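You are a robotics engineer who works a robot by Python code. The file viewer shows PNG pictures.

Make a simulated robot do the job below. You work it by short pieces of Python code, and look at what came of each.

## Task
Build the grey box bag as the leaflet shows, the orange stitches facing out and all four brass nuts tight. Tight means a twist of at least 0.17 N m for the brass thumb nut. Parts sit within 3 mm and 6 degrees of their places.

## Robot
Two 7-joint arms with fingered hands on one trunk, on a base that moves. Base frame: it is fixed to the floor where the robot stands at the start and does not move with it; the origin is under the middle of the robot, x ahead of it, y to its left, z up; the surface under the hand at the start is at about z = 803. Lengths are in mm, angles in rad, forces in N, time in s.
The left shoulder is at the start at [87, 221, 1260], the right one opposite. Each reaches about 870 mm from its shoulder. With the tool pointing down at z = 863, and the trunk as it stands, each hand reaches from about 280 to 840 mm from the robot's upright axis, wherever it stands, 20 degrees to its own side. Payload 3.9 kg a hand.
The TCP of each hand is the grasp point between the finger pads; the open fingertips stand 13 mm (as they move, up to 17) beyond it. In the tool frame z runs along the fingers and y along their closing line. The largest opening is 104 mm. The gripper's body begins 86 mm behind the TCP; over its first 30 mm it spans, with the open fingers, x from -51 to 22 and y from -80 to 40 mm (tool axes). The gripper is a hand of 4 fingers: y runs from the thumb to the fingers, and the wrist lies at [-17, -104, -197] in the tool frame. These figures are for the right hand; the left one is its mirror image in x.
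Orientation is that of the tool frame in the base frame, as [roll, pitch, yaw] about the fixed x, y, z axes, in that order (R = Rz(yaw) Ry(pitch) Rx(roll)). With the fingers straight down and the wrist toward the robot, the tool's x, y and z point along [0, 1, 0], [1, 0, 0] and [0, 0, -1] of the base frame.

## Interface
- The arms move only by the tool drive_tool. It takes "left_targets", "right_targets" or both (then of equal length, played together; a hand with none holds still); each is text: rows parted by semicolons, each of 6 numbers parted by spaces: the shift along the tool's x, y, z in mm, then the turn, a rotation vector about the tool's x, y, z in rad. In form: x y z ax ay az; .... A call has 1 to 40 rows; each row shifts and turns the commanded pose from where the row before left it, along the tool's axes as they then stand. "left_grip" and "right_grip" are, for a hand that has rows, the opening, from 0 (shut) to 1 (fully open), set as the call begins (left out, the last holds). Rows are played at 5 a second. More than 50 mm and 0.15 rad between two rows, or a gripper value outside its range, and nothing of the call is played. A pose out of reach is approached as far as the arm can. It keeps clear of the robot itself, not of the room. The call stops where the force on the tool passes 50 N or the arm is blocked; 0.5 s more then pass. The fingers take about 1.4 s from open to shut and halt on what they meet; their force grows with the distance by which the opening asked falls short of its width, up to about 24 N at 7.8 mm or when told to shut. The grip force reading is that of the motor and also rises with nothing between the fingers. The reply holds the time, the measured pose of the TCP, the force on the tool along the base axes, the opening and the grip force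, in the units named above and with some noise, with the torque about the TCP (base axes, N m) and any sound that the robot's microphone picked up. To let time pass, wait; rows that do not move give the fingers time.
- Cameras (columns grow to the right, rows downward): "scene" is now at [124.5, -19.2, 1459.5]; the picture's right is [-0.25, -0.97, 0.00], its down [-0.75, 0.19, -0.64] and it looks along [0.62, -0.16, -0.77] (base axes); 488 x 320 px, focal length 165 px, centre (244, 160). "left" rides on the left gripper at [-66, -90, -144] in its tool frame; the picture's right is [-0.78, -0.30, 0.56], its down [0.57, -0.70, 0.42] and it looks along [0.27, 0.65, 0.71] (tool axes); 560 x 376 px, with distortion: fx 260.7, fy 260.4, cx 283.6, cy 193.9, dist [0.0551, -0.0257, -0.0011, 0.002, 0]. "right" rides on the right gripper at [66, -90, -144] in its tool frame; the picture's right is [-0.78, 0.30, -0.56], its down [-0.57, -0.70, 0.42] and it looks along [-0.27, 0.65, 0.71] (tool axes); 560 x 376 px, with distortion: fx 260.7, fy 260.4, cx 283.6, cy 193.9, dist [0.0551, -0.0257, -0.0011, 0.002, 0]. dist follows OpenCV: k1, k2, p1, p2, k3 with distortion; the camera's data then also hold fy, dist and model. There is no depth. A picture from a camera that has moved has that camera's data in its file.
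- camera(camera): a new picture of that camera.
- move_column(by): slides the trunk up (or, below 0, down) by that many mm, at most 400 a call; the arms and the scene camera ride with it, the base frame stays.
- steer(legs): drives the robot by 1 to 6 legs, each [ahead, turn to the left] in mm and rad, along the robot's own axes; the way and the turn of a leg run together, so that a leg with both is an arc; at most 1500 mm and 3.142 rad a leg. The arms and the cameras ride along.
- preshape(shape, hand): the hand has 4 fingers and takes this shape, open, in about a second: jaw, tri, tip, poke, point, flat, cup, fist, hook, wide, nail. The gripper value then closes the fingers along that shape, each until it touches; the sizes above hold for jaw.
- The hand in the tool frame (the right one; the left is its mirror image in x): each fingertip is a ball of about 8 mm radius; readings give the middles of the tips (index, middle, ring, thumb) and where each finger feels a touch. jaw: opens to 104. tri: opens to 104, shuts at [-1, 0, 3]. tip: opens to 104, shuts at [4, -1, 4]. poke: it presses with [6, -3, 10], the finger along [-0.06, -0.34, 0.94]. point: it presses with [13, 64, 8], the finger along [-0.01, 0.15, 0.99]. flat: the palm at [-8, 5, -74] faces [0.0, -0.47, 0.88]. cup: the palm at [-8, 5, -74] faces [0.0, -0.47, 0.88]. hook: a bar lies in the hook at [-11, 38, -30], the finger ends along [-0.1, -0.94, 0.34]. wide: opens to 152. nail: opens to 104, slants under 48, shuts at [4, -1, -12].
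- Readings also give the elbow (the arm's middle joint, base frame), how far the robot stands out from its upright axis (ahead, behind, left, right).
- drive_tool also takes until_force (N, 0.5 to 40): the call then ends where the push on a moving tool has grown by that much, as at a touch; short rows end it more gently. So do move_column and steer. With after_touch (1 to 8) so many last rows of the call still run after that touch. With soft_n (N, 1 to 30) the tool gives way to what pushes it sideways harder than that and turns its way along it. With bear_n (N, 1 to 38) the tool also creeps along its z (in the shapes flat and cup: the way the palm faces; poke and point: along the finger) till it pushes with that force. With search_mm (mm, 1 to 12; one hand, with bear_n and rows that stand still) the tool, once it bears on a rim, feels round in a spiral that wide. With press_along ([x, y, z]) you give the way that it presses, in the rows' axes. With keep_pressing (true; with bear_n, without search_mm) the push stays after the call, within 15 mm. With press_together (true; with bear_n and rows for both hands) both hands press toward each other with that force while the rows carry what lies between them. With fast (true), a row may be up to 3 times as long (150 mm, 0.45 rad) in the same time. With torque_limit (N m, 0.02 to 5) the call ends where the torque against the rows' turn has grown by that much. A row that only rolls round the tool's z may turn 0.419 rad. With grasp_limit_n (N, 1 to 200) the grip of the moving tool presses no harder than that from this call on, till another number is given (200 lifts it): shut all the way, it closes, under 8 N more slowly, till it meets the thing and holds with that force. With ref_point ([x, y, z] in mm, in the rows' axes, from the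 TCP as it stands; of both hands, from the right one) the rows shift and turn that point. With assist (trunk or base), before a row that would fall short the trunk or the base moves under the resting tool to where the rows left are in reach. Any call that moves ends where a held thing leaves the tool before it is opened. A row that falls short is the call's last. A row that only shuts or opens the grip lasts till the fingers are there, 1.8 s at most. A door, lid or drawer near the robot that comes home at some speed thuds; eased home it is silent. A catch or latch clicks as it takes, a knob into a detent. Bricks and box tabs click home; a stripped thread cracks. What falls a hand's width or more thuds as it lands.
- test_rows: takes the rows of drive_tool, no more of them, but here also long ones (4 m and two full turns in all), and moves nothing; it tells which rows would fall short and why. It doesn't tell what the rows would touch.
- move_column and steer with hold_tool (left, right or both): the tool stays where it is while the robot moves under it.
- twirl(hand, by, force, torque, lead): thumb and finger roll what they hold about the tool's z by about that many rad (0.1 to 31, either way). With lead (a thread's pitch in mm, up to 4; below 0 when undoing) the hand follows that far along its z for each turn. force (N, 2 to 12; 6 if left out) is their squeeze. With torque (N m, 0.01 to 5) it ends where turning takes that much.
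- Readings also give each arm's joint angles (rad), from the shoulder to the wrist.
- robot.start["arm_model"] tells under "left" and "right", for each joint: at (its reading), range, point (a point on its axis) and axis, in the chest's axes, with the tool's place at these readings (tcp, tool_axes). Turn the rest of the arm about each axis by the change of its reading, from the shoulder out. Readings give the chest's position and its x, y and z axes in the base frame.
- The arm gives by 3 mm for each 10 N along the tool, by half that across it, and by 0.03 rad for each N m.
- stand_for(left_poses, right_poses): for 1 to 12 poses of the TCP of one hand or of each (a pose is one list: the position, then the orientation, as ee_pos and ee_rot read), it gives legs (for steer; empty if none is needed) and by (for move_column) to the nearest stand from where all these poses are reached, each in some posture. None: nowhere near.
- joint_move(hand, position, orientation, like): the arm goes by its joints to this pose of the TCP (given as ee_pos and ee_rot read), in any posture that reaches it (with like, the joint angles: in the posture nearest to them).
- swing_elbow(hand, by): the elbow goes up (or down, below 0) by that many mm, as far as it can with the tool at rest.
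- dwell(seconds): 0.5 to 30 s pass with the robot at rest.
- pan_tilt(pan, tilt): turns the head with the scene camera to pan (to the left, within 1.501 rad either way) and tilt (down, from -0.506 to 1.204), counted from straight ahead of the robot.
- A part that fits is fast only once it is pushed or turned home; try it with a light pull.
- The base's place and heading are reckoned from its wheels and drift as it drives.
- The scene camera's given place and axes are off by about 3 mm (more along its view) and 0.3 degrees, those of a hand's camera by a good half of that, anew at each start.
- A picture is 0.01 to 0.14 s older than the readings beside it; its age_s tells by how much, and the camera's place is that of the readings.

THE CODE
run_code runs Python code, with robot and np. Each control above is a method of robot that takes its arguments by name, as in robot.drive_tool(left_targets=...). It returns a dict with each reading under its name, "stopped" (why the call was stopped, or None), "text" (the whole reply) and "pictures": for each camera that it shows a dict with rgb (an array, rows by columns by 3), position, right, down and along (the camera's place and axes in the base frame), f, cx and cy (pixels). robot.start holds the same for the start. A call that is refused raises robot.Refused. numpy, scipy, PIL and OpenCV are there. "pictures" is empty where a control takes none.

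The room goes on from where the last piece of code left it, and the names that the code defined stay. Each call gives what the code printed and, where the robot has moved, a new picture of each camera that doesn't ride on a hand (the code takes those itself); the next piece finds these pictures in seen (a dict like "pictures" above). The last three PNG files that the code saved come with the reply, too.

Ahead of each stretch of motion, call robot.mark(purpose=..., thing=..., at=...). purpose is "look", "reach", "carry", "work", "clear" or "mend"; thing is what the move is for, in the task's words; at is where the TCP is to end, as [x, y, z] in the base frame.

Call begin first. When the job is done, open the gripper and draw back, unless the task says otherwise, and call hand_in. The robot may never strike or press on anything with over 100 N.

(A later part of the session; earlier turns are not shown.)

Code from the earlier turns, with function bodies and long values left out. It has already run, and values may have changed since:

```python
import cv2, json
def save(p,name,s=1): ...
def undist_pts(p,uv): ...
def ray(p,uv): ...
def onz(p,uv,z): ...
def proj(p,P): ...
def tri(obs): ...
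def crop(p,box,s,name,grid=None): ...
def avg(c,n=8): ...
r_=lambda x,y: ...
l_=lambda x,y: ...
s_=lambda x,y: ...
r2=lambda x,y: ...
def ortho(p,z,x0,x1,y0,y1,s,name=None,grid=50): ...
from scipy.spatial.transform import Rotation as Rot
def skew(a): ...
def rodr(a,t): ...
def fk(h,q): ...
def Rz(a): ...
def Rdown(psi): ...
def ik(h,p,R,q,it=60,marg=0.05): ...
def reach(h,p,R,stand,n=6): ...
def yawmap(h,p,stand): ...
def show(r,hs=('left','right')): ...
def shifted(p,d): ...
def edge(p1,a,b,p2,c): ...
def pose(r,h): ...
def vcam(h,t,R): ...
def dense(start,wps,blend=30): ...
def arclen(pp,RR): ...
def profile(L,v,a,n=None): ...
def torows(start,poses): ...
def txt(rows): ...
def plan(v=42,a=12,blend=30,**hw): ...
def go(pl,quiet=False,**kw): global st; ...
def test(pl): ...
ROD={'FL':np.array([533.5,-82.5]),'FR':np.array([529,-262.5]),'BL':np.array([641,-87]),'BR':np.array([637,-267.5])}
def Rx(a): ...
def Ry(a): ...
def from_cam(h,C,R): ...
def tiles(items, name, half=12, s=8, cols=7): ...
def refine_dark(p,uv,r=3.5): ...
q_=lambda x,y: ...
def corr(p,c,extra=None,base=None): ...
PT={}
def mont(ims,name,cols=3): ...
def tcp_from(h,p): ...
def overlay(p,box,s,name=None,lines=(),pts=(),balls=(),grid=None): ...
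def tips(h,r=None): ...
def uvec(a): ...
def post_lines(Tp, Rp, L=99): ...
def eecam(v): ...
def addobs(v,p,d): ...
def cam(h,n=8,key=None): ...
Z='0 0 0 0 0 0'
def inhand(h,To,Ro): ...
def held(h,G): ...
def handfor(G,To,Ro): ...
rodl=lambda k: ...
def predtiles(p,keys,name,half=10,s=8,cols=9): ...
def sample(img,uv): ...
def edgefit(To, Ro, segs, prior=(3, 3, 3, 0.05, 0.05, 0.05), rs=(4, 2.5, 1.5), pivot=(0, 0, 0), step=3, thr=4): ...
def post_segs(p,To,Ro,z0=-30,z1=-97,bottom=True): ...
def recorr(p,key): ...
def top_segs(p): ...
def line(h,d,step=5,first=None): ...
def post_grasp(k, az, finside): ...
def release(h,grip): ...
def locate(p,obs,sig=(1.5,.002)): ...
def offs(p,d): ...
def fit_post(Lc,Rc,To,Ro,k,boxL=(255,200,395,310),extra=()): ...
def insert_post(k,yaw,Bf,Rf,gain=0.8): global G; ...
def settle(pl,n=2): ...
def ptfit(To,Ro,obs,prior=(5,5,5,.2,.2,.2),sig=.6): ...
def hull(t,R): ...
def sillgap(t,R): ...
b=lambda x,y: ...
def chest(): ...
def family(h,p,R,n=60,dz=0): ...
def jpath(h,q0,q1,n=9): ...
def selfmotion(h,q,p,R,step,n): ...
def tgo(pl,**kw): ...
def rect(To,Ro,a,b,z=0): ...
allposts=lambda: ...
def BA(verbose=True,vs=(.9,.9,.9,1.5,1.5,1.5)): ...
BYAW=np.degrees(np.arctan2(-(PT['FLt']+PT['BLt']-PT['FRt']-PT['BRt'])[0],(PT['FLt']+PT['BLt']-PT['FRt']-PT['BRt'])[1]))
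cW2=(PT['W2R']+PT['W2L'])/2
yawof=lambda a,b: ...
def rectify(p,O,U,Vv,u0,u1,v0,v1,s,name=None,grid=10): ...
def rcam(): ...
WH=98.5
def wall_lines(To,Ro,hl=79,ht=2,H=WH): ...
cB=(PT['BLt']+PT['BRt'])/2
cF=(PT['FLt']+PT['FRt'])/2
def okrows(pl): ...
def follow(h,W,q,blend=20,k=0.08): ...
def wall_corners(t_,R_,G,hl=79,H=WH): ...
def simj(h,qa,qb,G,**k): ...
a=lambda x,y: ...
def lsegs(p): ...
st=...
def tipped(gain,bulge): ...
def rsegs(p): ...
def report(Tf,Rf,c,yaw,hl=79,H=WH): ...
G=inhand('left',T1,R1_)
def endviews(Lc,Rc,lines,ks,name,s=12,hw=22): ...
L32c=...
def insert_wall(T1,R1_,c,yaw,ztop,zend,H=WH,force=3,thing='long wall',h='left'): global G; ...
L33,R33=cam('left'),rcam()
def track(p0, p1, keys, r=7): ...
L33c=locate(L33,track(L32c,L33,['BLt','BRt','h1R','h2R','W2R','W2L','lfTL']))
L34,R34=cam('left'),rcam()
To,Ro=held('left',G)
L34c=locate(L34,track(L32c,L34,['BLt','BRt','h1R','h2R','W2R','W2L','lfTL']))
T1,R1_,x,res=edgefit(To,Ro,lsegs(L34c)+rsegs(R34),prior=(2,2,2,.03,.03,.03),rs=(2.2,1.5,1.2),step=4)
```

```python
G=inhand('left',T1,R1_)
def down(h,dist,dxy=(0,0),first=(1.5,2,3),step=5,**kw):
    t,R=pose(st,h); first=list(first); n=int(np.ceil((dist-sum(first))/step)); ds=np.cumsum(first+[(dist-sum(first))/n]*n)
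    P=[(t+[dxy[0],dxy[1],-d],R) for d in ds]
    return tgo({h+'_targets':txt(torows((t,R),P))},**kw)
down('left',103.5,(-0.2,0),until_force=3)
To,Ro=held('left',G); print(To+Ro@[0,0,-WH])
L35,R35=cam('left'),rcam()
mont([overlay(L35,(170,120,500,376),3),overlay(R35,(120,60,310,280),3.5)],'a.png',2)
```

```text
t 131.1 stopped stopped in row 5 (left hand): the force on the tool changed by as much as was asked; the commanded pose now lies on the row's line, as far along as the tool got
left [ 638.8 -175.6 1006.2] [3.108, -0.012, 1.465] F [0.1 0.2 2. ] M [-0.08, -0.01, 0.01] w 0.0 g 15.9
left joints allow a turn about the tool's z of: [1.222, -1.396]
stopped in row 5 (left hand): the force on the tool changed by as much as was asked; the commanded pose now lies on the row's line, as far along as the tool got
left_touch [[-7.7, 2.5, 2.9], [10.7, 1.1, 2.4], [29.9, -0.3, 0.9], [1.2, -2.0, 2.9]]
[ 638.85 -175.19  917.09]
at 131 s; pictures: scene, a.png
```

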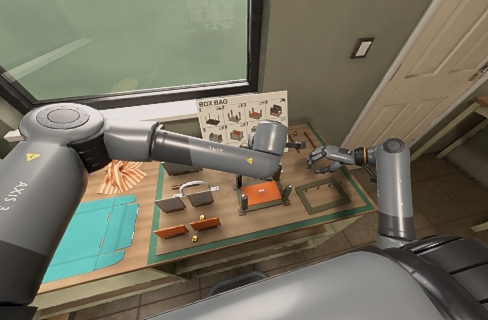

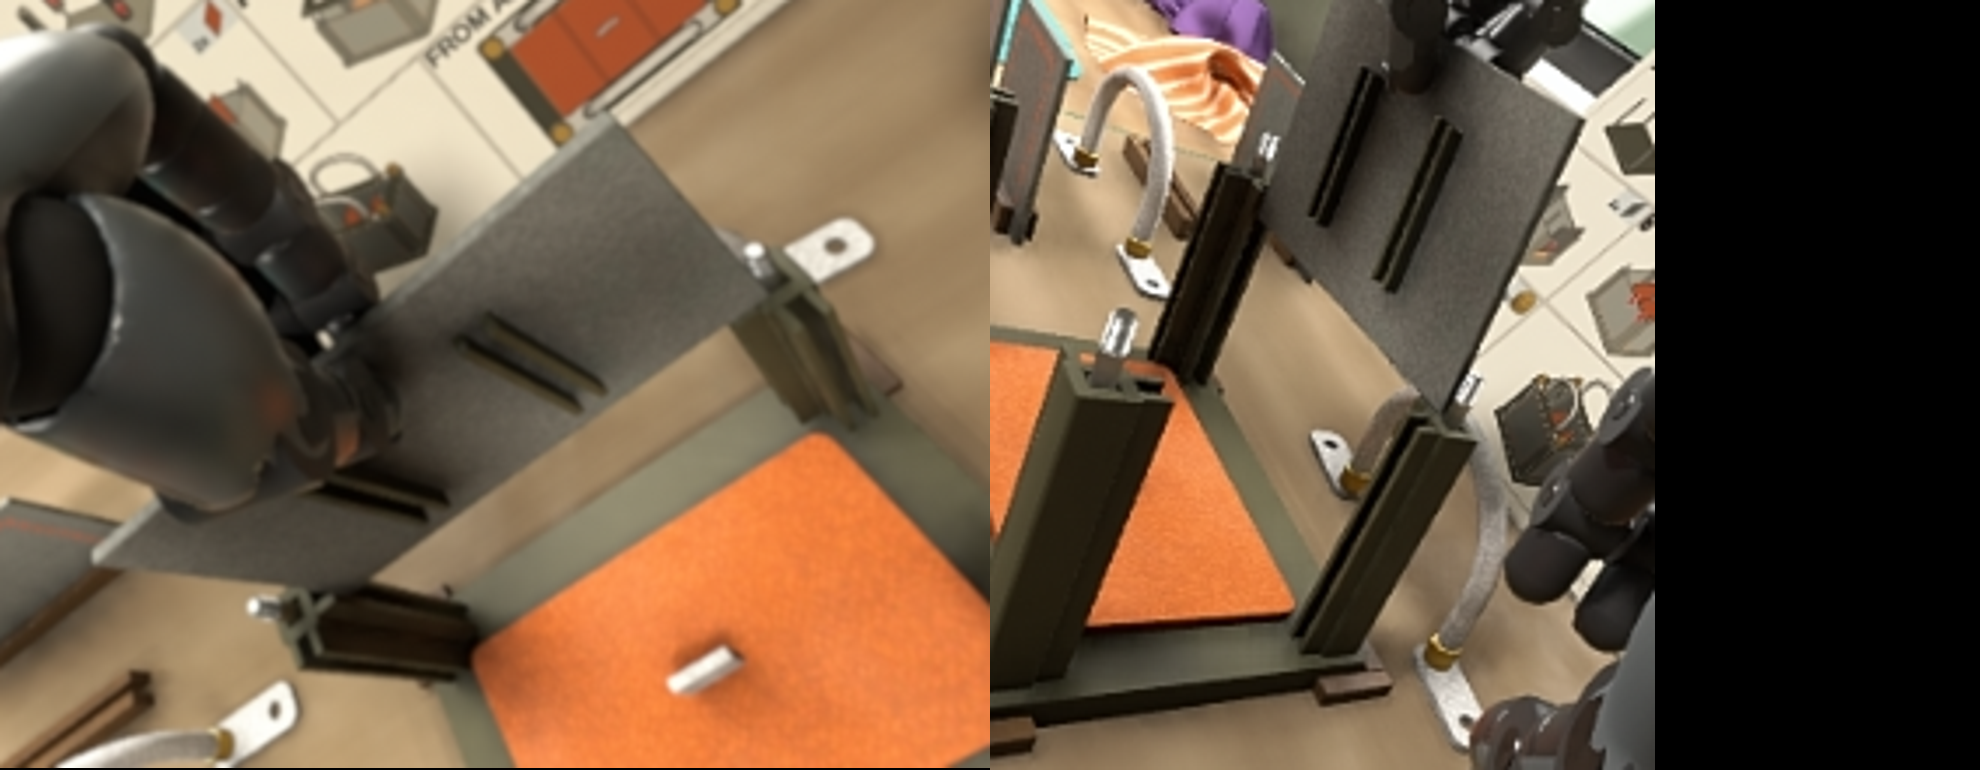

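```python
L35c=locate(L35,track(L32c,L35,['BLt','BRt','h1R','h2R','W2R','W2L','lfTL']))
T1,R1_=To,Ro@Rx(4.5)
S=lsegs(L35c); S[4]=(L35c,[2,-60,-WH],[2,66,-WH]); S[3]=(L35c,[2,-79,-25],[2,-79,-80])
T1,R1_,x,res=edgefit(T1,R1_,S+rsegs(R35),prior=(2,2,2,.05,.03,.03),rs=(4,2.2,1.5,1.2),step=4); print(res)
report(T1,R1_,cB,BYAW+180)
endviews(L35c,R35,wall_lines(T1,R1_)+allposts(),('BL','BR'),'a.png')
endviews(L35c,R35,[],('BL','BR'),'b.png')
```

```text
tracked ['BLt', 'BRt', 'h1R', 'h2R', 'W2R', 'W2L', 'lfTL']
locate [-2.47  0.19  0.75  1.06 -2.6  -2.53] [0.88 0.57 0.89 0.27 1.11 3.41 0.53]
[(23, 0.19), (22, -0.32), (15, -0.09), (11, -0.3), (34, -0.07), (16, -0.09), (10, 0.26), (19, -0.13), (19, 0.45), (4, 0.9)]
ends (across,along,up) [ -1.06   7.31 -11.32] [1.4  6.78 1.4 ] rot [ 4.62 -0.2  -0.91]
at 131 s; pictures: a.png, b.png
```

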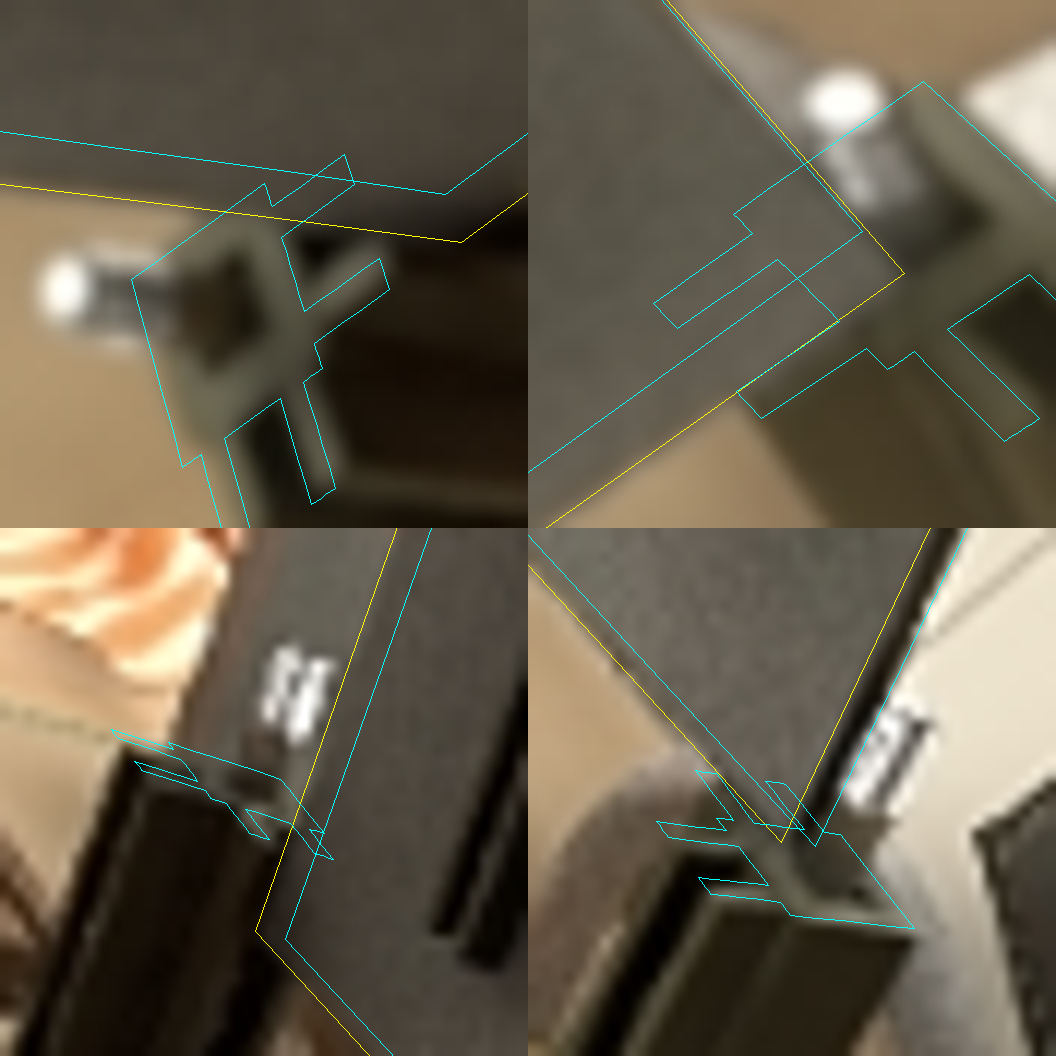

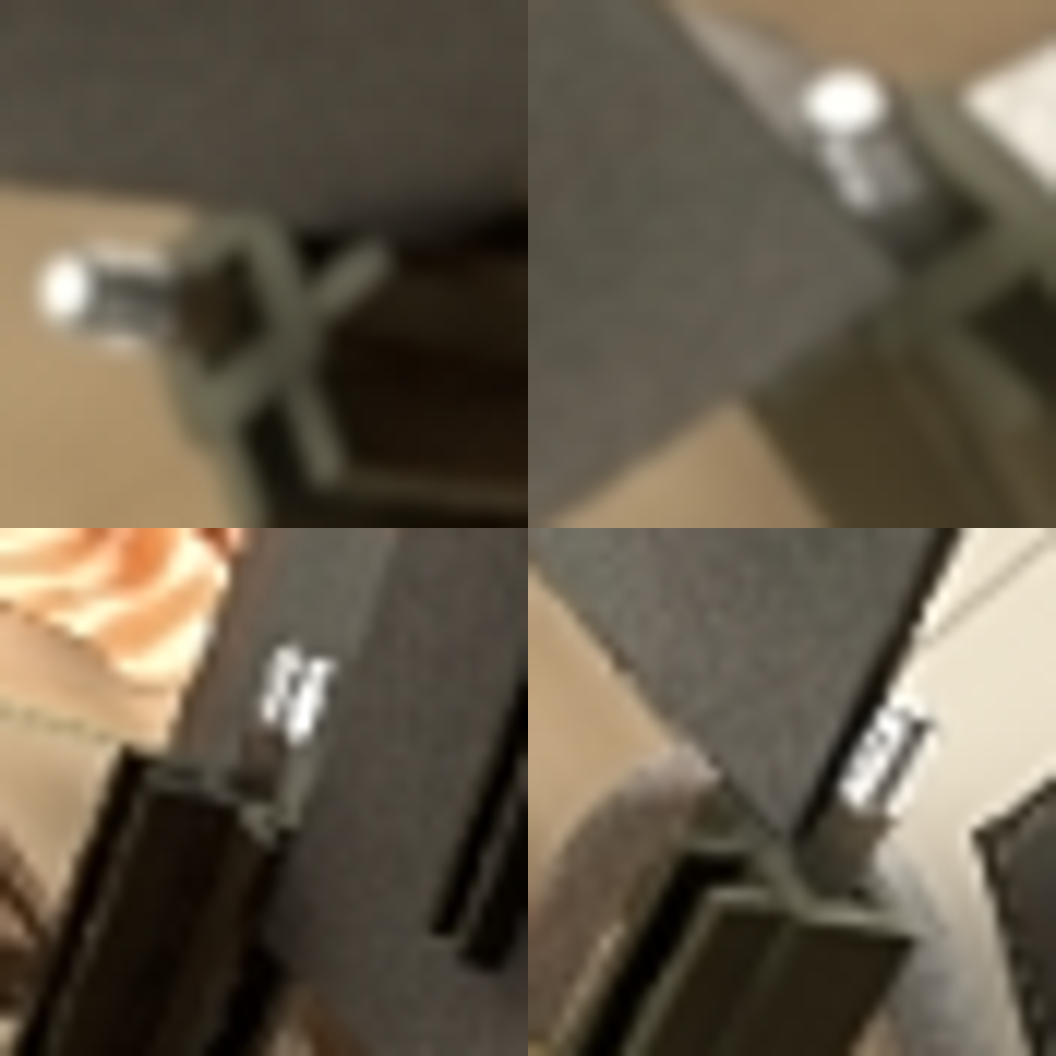

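```python
def wall_pose(c,yaw,acr,along,up,hl=79,H=WH,ztop=924,lean=0):
    # ends -y,+y : across offsets, heights
    Rb=Rz(yaw); A=np.array([acr[0],-hl+along,up[0]]); B=np.array([acr[1],hl+along,up[1]])
    y=(B-A)/np.linalg.norm(B-A); x=np.cross(y,[0,0,1]); x/=np.linalg.norm(x); Rw=np.stack([x,y,np.cross(x,y)],1)@Ry(lean)
    return np.r_[c[:2],ztop]+Rb@((A+B)/2+Rw@[0,0,H]),Rb@Rw
G=inhand('left',T1,R1_)
robot.mark(purpose='mend',thing='long wall',at=[637,-175,1012])
P=[handfor(G,*wall_pose(cB,BYAW+180,*a)) for a in [((-0.5,0.2),6.5,(-9.5,2.5)),((-0.2,-0.6),4.5,(-7.5,2.5)),((-0.2,-0.6),2,(-6,2.5)),((-0.2,-0.7),0,(-4.5,2.0))]]
tgo(settle({'left_targets':txt(torows(pose(st,'left'),P))},1),until_force=2.5)
KB=['BLt','BRt','h1R','h2R','W2R','lfTL']
def measure_back(name='b.png'):
    global L36,R36,T1,R1_
    L36,R36=cam('left'),rcam(); To,Ro=held('left',G)
    L36=locate(L36,track(L32c,L36,KB))
    S=lsegs(L36); S[4]=(L36,[2,-60,-WH],[2,66,-WH]); S[3]=(L36,[2,-79,-25],[2,-79,-80])
    T1,R1_,x,res=edgefit(To,Ro,S+rsegs(R36),prior=(2,2,2,.05,.03,.03),rs=(3,2.2,1.5,1.2),step=4); print(res)
    report(T1,R1_,cB,BYAW+180)
    endviews(L36,R36,[],('BL','BR'),name,s=11)
measure_back()
```

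```text
t 132.8 stopped None
left [ 638.  -173.1 1010.8] [3.1, -0.052, 1.484] F [ 0.6 -0.4 -0.4] M [-0.06, 0.02, 0.01] w 0.0 g 16.4
left joints allow a turn about the tool's z of: [2.793, -1.222]
left_touch [[-8.4, 2.2, 3.3], [11.1, 0.5, 2.1], [29.0, -0.3, 0.4], [0.6, -3.0, 3.0]]
tracked ['BRt', 'h1R', 'h2R', 'W2R', 'lfTL']
locate [-0.95 -0.17  0.14 -0.22 -0.38 -0.92] [0.3  0.35 0.22 0.49 0.74]
[(22, 0.27), (20, -0.41), (16, -0.04), (11, -0.24), (34, 0.02), (16, -0.05), (11, 0.17), (19, -0.07), (19, 0.3), (2, 0.81)]
ends (across,along,up) [ 0.97 -0.04 -2.85] [-2.28 -0.1   0.4 ] rot [1.18 0.32 1.18]
at 133 s; pictures: scene, b.png
```

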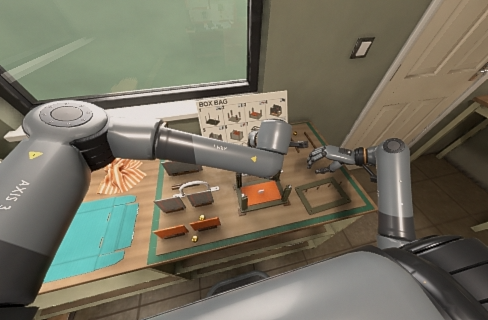

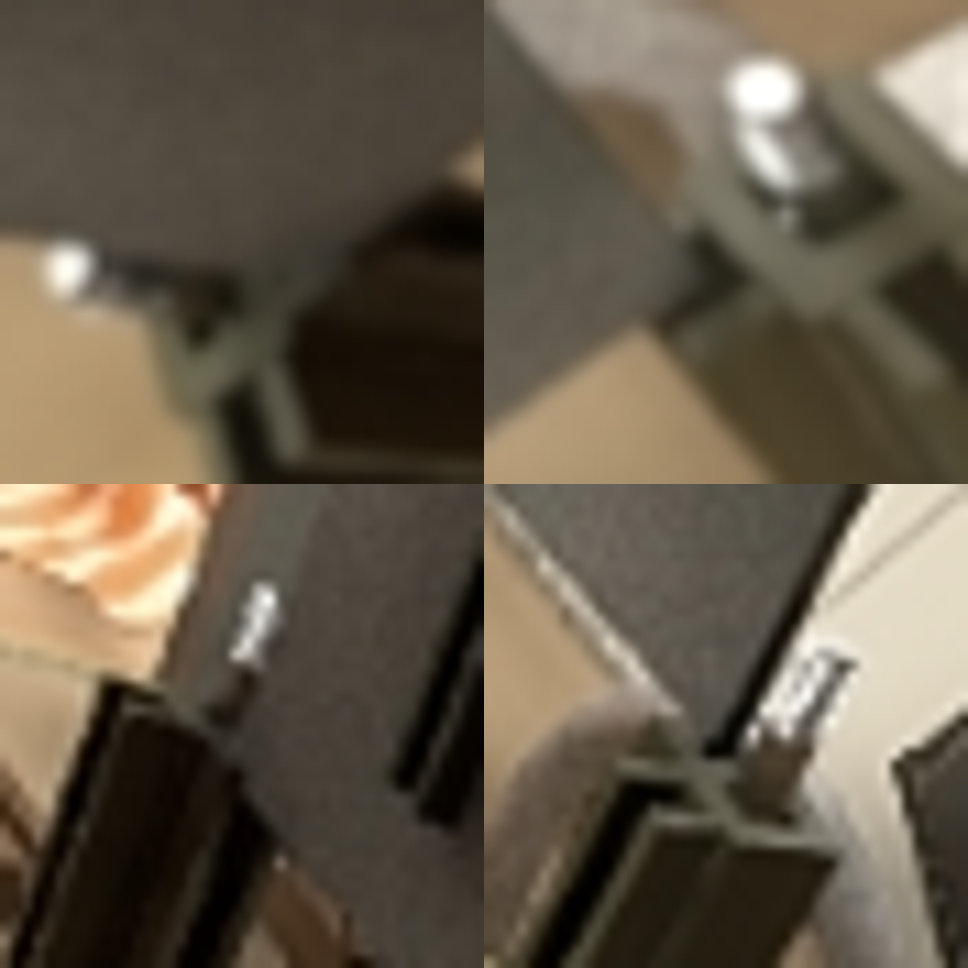

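```python
G=inhand('left',T1,R1_)
P=[handfor(G,*wall_pose(cB,BYAW+180,*a)) for a in [((0.2,-0.2),0.6,(-2.8,1.0))]]
tgo(settle({'left_targets':txt(torows(pose(st,'left'),P))},1))
measure_back()
```

```text
t 133.3 stopped None
left [ 638.7 -172.2 1010.5] [3.102, -0.05, 1.47] F [-0.7 -2.   0.2] M [-0.08, 0.07, 0.03] w 0.0 g 16.5
left joints allow a turn about the tool's z of: [2.793, -1.396]
left_touch [[-8.3, 2.2, 2.8], [9.9, 0.8, 2.8], [29.2, -1.0, -0.2], [0.9, -3.1, 2.7]]
tracked ['BLt', 'BRt', 'h1R', 'h2R', 'W2R', 'lfTL']
locate [-0.97 -0.47  0.37 -0.62 -1.32 -0.7 ] [0.08 0.34 0.45 0.13 0.62 0.84]
[(22, 0.26), (20, -0.35), (16, -0.03), (11, -0.36), (34, 0.08), (18, -0.14), (8, 0.31), (19, -0.13), (19, 0.28), (3, 0.89)]
ends (across,along,up) [ 0.58 -0.03 -3.33] [-1.8  -0.1   0.95] rot [ 1.55 -0.22  0.86]
at 133 s; pictures: scene, b.png
```

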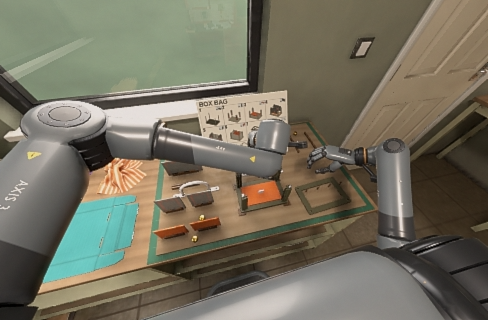

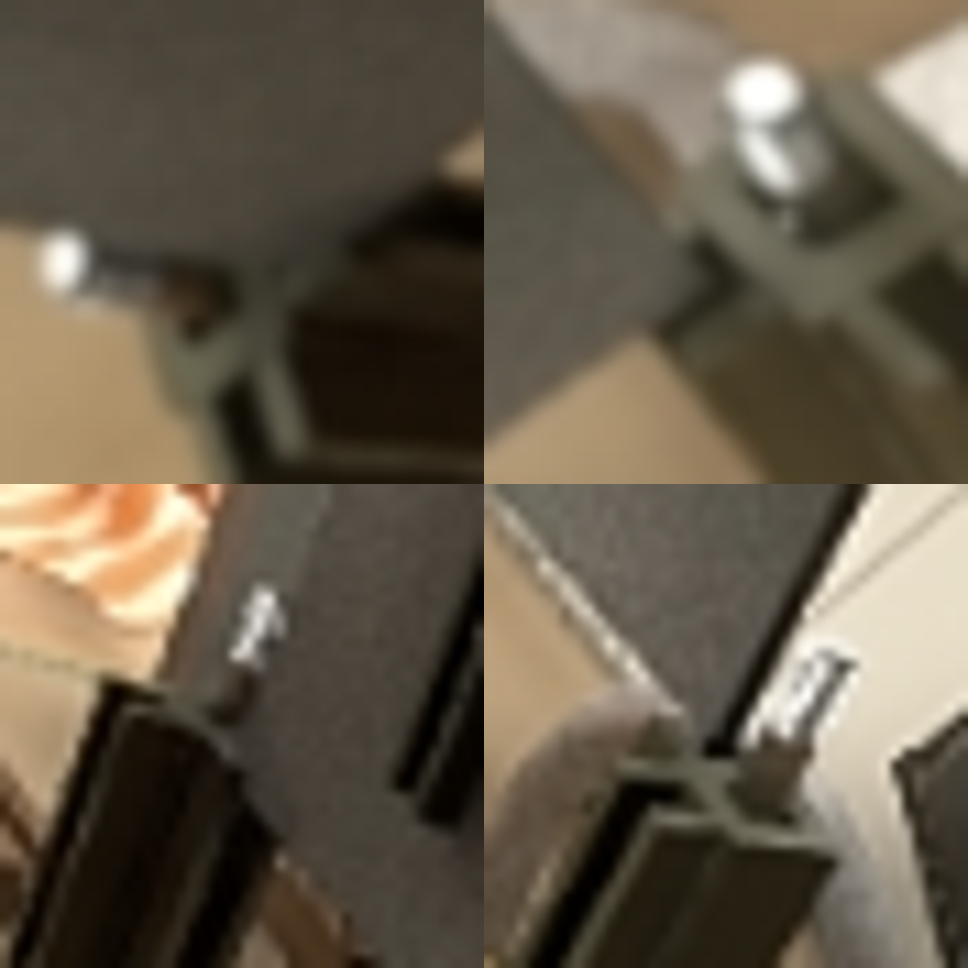

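```python
go(settle(line('left',[0,-1.4,1.0]),2))
measure_back()
```

```text
t 133.9 stopped None
left [ 638.9 -172.5 1011. ] [3.104, -0.05, 1.47] F [-1.4 -0.2 -0.8] M [-0.08, 0.03, 0.0] w 0.0 g 15.7
left joints allow a turn about the tool's z of: [2.793, -1.396]
left_mean force [-0.03, -0.87, -0.71]
left_touch [[-8.1, 2.6, 3.1], [11.3, 0.7, 2.8], [28.7, -1.1, -0.2], [-0.1, -2.9, 2.6]]
tracked ['BLt', 'BRt', 'h1R', 'h2R', 'W2R', 'lfTL']
locate [-0.84 -0.53  0.2  -0.44 -1.96 -0.67] [0.08 0.29 0.48 0.13 0.43 0.8 ]
[(23, 0.32), (20, -0.38), (16, -0.06), (10, -0.31), (34, 0.01), (16, -0.23), (12, 0.15), (19, -0.11), (19, 0.27), (4, 0.65)]
ends (across,along,up) [ 0.05  0.05 -2.65] [-2.08 -0.01  1.42] rot [ 1.48 -0.13  0.77]
at 134 s; pictures: scene, b.png
```

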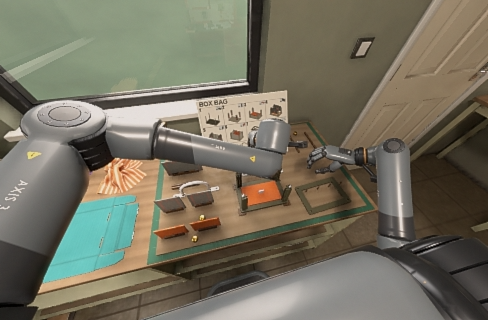

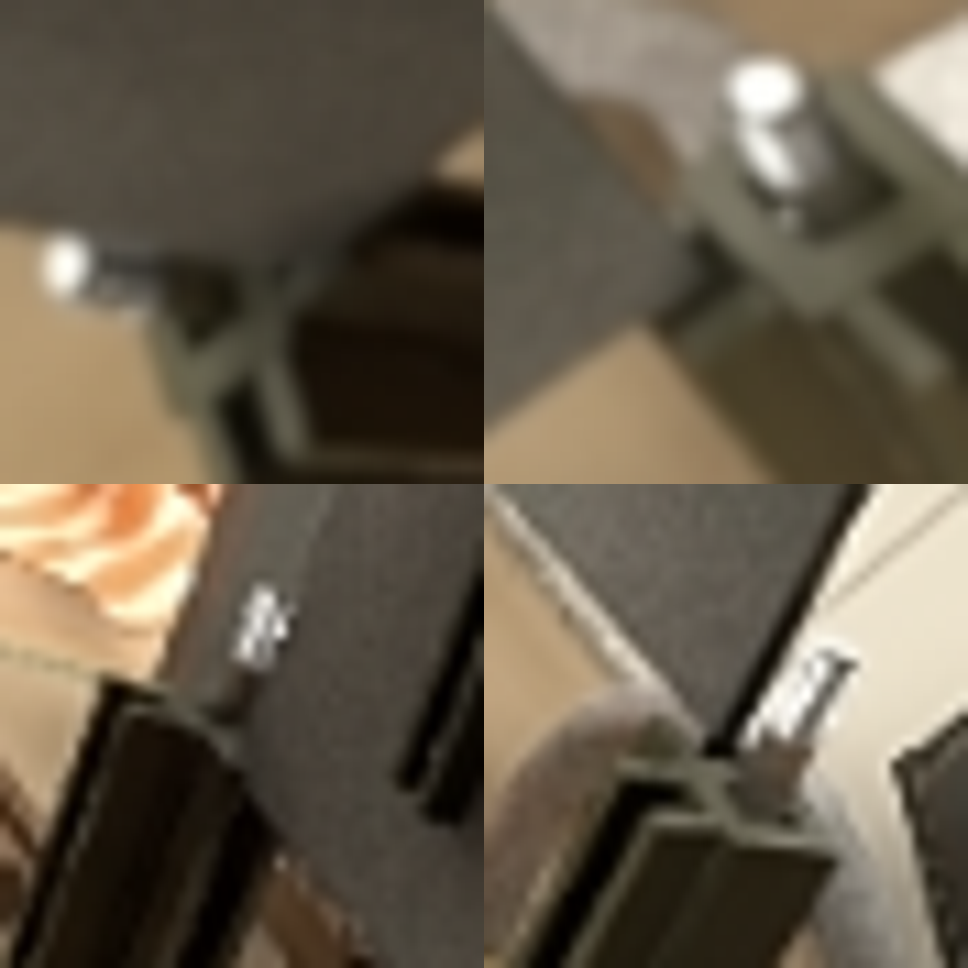

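```python
def nudge(h,d,yaw=0,roll=None,n=2):
    t,R=pose(st,h); Rn=Rz(yaw)@R
    if roll is not None: Rn=roll@Rn
    return go(settle({h+'_targets':txt(torows((t,R),[(t+np.array(d,float),Rn)]))},n))
nudge('left',[-1.2,-0.8,0],yaw=-0.75)
measure_back()
```

```text
t 134.6 stopped None
left [ 638.  -174.2 1011.7] [3.103, -0.047, 1.457] F [-0.1 -1.4  0.3] M [0.01, -0.02, -0.01] w 0.0 g 15.7
left joints allow a turn about the tool's z of: [2.793, -1.396]
left_mean force [-0.09, -0.02, -0.3]
left_touch [[-8.6, 1.9, 3.7], [10.7, 1.0, 3.5], [28.7, -1.1, -0.2], [-0.5, -3.3, 3.6]]
tracked ['BLt', 'BRt', 'h1R', 'h2R', 'W2R', 'lfTL']
locate [-1.09 -0.08 -0.01  0.02 -1.02 -1.76] [0.26 0.3  0.19 0.22 0.32 0.46]
[(23, 0.22), (20, -0.37), (15, -0.07), (9, -0.34), (34, 0.04), (18, -0.1), (10, 0.22), (19, -0.11), (19, 0.31), (3, 0.55)]
ends (across,along,up) [-0.28 -0.63 -0.43] [-0.84 -0.63 -0.11] rot [0.12 0.32 0.2 ]
at 135 s; pictures: scene, b.png
```

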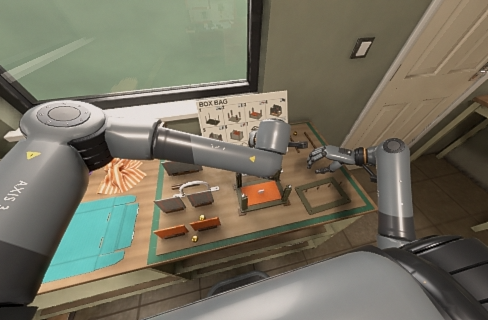

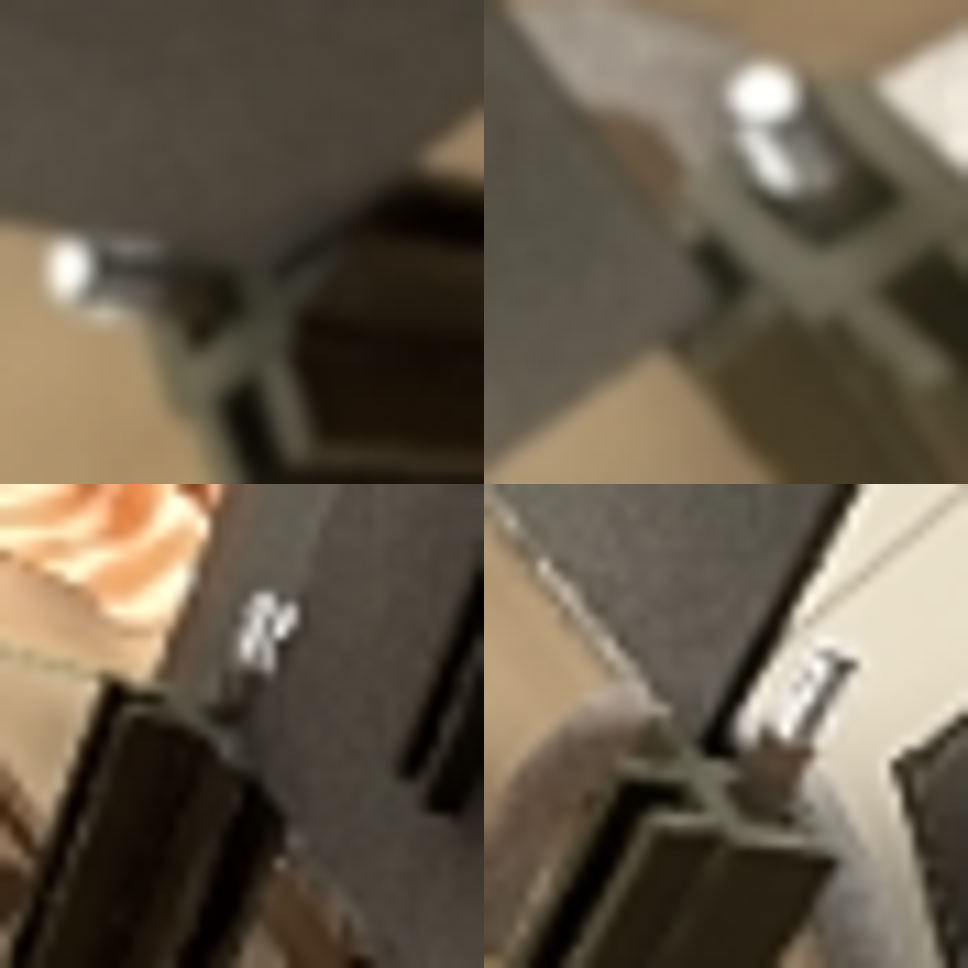

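```python
G=inhand('left',T1,R1_)
robot.mark(purpose='carry',thing='long wall',at=[638,-175,912])
down('left',102,(0,-0.4),until_force=3)
To,Ro=held('left',G); print(To+Ro@[0,0,-WH])
L37,R37=cam('left'),rcam()
mont([overlay(L37,(170,120,500,376),3),overlay(R37,(120,60,310,280),3.5)],'a.png',2)
```

```text
t 140.0 stopped stopped in row 23 (left hand): the force on the tool changed by as much as was asked; the commanded pose now lies on the row's line, as far along as the tool got
left [ 638.1 -173.8  913.3] [3.103, -0.048, 1.458] F [0.3 0.2 0. ] M [0.02, 0.02, 0.06] w 0.0 g 15.5
left joints allow a turn about the tool's z of: [1.222, -1.047]
stopped in row 23 (left hand): the force on the tool changed by as much as was asked; the commanded pose now lies on the row's line, as far along as the tool got
left_touch [[-8.0, 1.3, 2.5], [10.2, 0.7, 3.1], [29.2, -1.2, 0.8], [0.6, -1.7, 3.5]]
[ 638.12 -174.28  825.33]
at 140 s; pictures: scene, a.png
```

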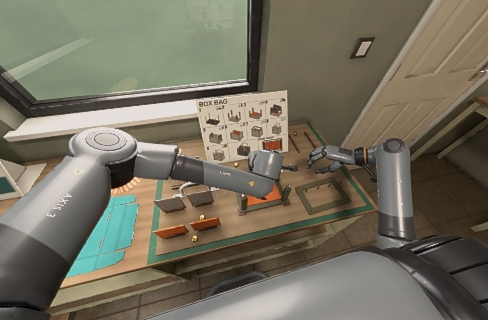

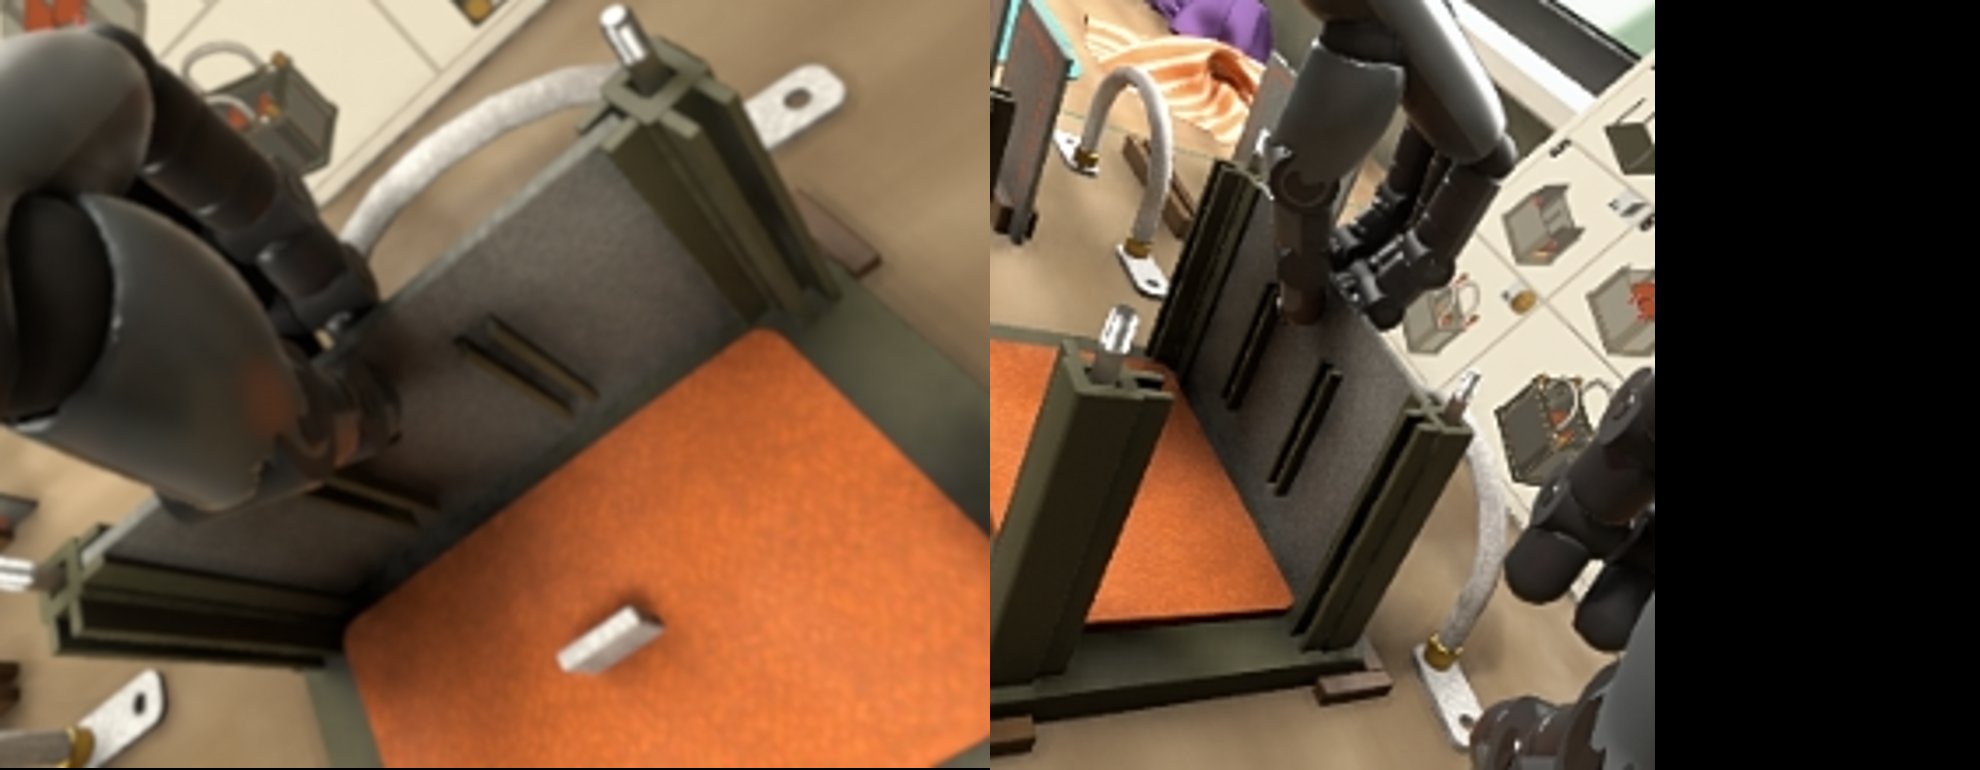

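```python
t,R=pose(st,'left')
robot.mark(purpose='clear',thing='long wall',at=(t+[0,0,60]).tolist())
release('left',0.25)
Rg=Rdown(-2); tg=np.r_[cW2[:2],902]+[1,0,0]
robot.mark(purpose='reach',thing='long wall',at=tg.tolist())
tgo(settle(plan(left=[(t+[0,0,70],R),(tg+[-30,-60,75],Rg),(tg+[0,0,50],Rg),(tg+[0,0,28],Rg)],blend=22),1))
L38,R38=cam('left',key='L38'),rcam()
S=[(L38,[-2,-76,0],[-2,-20,0]),(L38,[2,-76,0],[2,-20,0]),(L38,[-2,-79,-5],[-2,-79,-90]),(L38,[-2,79,-55],[-2,79,-90]),(L38,[-2,64,-WH],[-2,77,-WH]),(L38,[-2,-77,-WH],[-2,-64,-WH])]
Tf,Rf,x,res=edgefit(cW2,Rz(-2),S,prior=(3,3,1,.003,.01,.01),rs=(3,2,1.5),step=4); print(Tf,cW2,Rot.from_matrix(Rf).as_euler('xyz',degrees=True),res)
overlay(L38,(200,140,480,360),4.5,'a.png',lines=wall_lines(Tf,Rf),balls=[(c,8) for c in tips('left')])
overlay(R38,(70,50,310,280),5,'b.png',lines=wall_lines(np.r_[cB[:2],923],Rz(BYAW+180))+allposts(),pts=[PT[k+'t'] for k in ROD])
```

```text
t 144.6 stopped None
left [784.4 134.7 929.3] [-3.138, 0.0, 1.534] F [ 0.8  0.1 -0.6] M [-0.01, 0.0, -0.02] w 25.6 g 0.1
left joints allow a turn about the tool's z of: [0.524, -2.269]
[785.22 134.69 911.6 ] [786.5  135.11 910.93] [ 0.09  0.34 -1.83] [(21, -0.37), (20, 0.47), (11, 0.01), (5, -0.16), (2, -0.33), (3, -0.03)]
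at 145 s; pictures: scene, a.png, b.png
```

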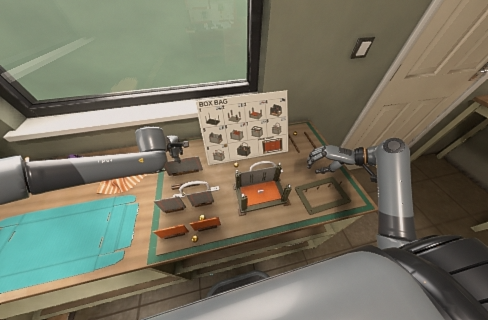

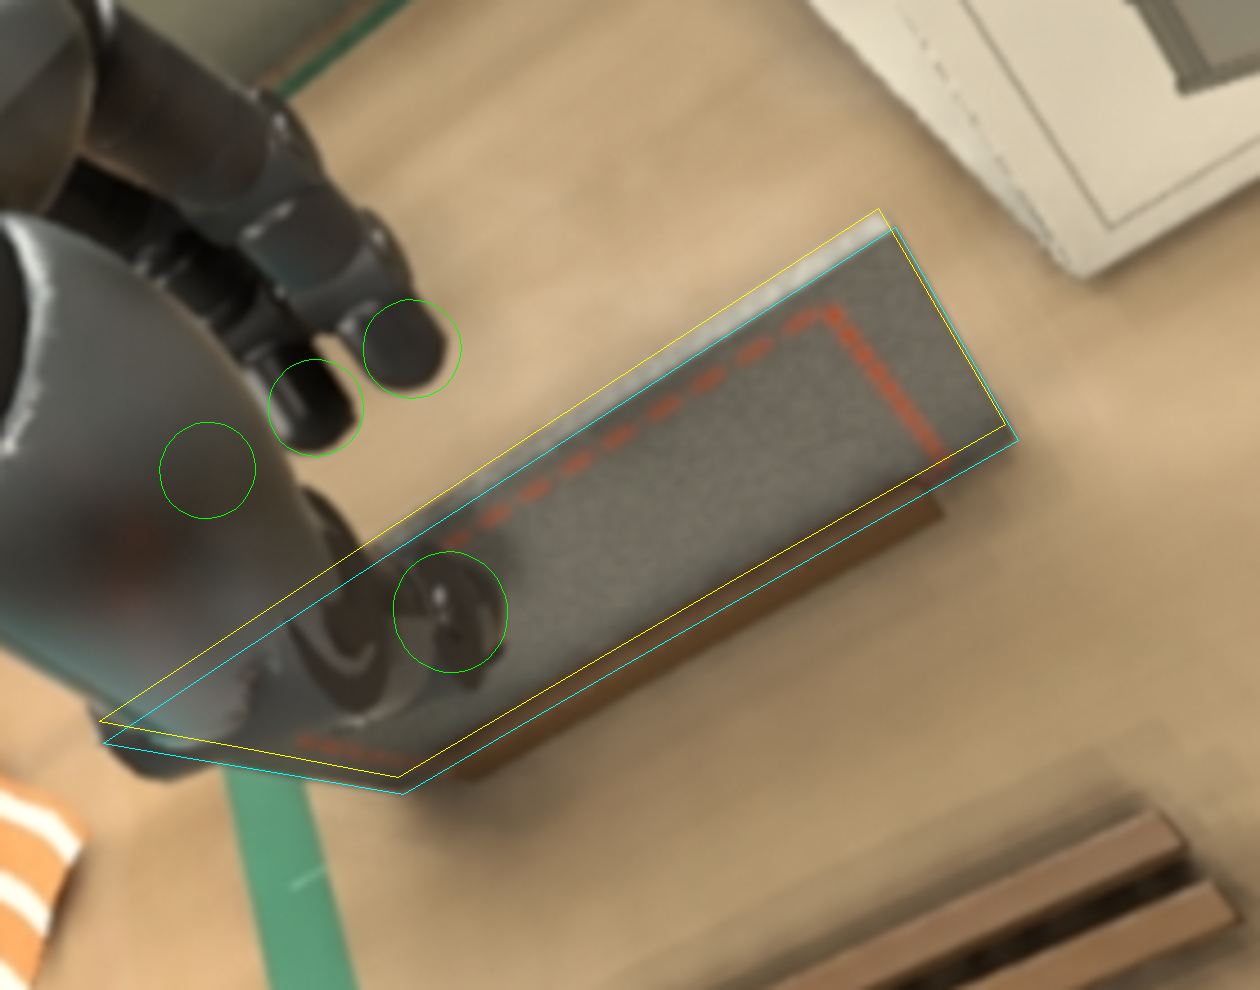

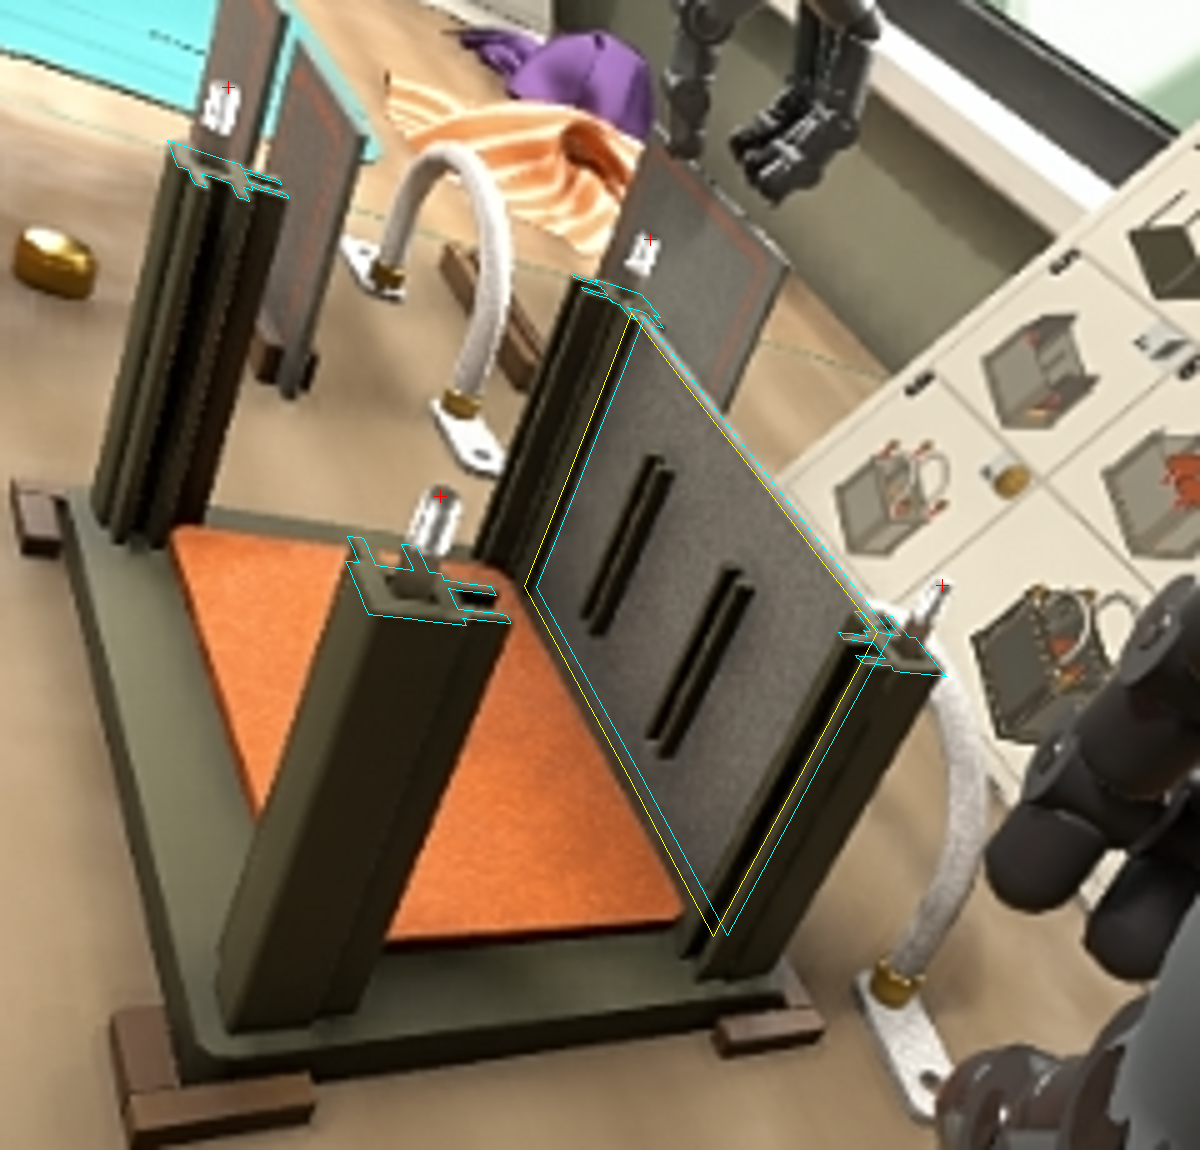

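```python
Rg=Rdown(-1.9); tg=np.array([786.5,134.8,902.5])
tgo(plan(left=[(tg+[0,0,20],Rg),(tg,Rg)],v=20,a=10,blend=4))
go({'left_targets':Z},left_grip=0,grasp_limit_n=12)
L39=cam('left')
def lsegs2(p,hl=79,sx=-1): return [(p,[2*sx,sx*20,0],[2*sx,sx*(hl-3),0]),(p,[-2*sx,sx*20,0],[-2*sx,sx*(hl-3),0]),(p,[2*sx,sx*hl,-5],[2*sx,sx*hl,-90]),(p,[2*sx,-sx*hl,-60],[2*sx,-sx*hl,-92])]
T1,R1_,x,res=edgefit(Tf,Rf,lsegs2(L39)+[(L39,[-2,64,-WH],[-2,77,-WH]),(L39,[-2,-77,-WH],[-2,-64,-WH])],prior=(2,2,1,.01,.03,.02),rs=(3,2,1.5),step=4); print(T1,Rot.from_matrix(R1_).as_euler('xyz',degrees=True),res)
G=inhand('left',T1,R1_); print(G[0])
overlay(L39,(180,130,480,360),4,'a.png',lines=wall_lines(T1,R1_))
tg=handfor(G,np.r_[cF[:2],948+WH],Rz(BYAW-3)); t,R=pose(st,'left'); print(tg[0])
W=[(t+[0,0,60],R),(t+[-20,-20,152],R),(tg[0]+[30,40,22],tg[1]),tg]
test(plan(left=W+[(tg[0]-[0,0,125],tg[1])],blend=20,v=42,a=8))
```

```text
t 146.0 stopped None
left [785.7 135.8 902.3] [3.141, 0.001, 1.542] F [ 0.8 -0.1 -0.8] M [0.02, 0.03, 0.02] w 25.6 g 0.0
left joints allow a turn about the tool's z of: [0.873, -2.094]
t 147.5 stopped None
left [785.6 135.7 902.7] [3.138, 0.0, 1.539] F [-0.4 -0.8  1. ] M [0.04, 0.0, -0.07] w 0.0 g 12.5
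left joints allow a turn about the tool's z of: [0.873, -2.094]
left_mean force [-0.26, -0.03, 0.37]
left_touch [[-6.1, 0.5, 3.9], [11.0, 1.2, 4.2], [30.5, 1.4, 1.4], [0.0, -2.9, 4.1]]
[785.74 133.2  911.64] [ 0.16  1.25 -1.47] [(23, 0.42), (23, -0.48), (15, 0.04), (5, -0.15), (2, -0.43), (4, -0.05)]
[-2.5   0.25 -8.94]
[ 531.55 -169.47 1037.55]
20 rows: every row is in reach
left fingertips at the last pose, as now bent (base frame): [[541.0, -178.0, 908.0], [544.0, -161.0, 908.0], [544.0, -141.0, 911.0], [525.0, -170.0, 909.0]]
at 148 s; pictures: scene, a.png
```

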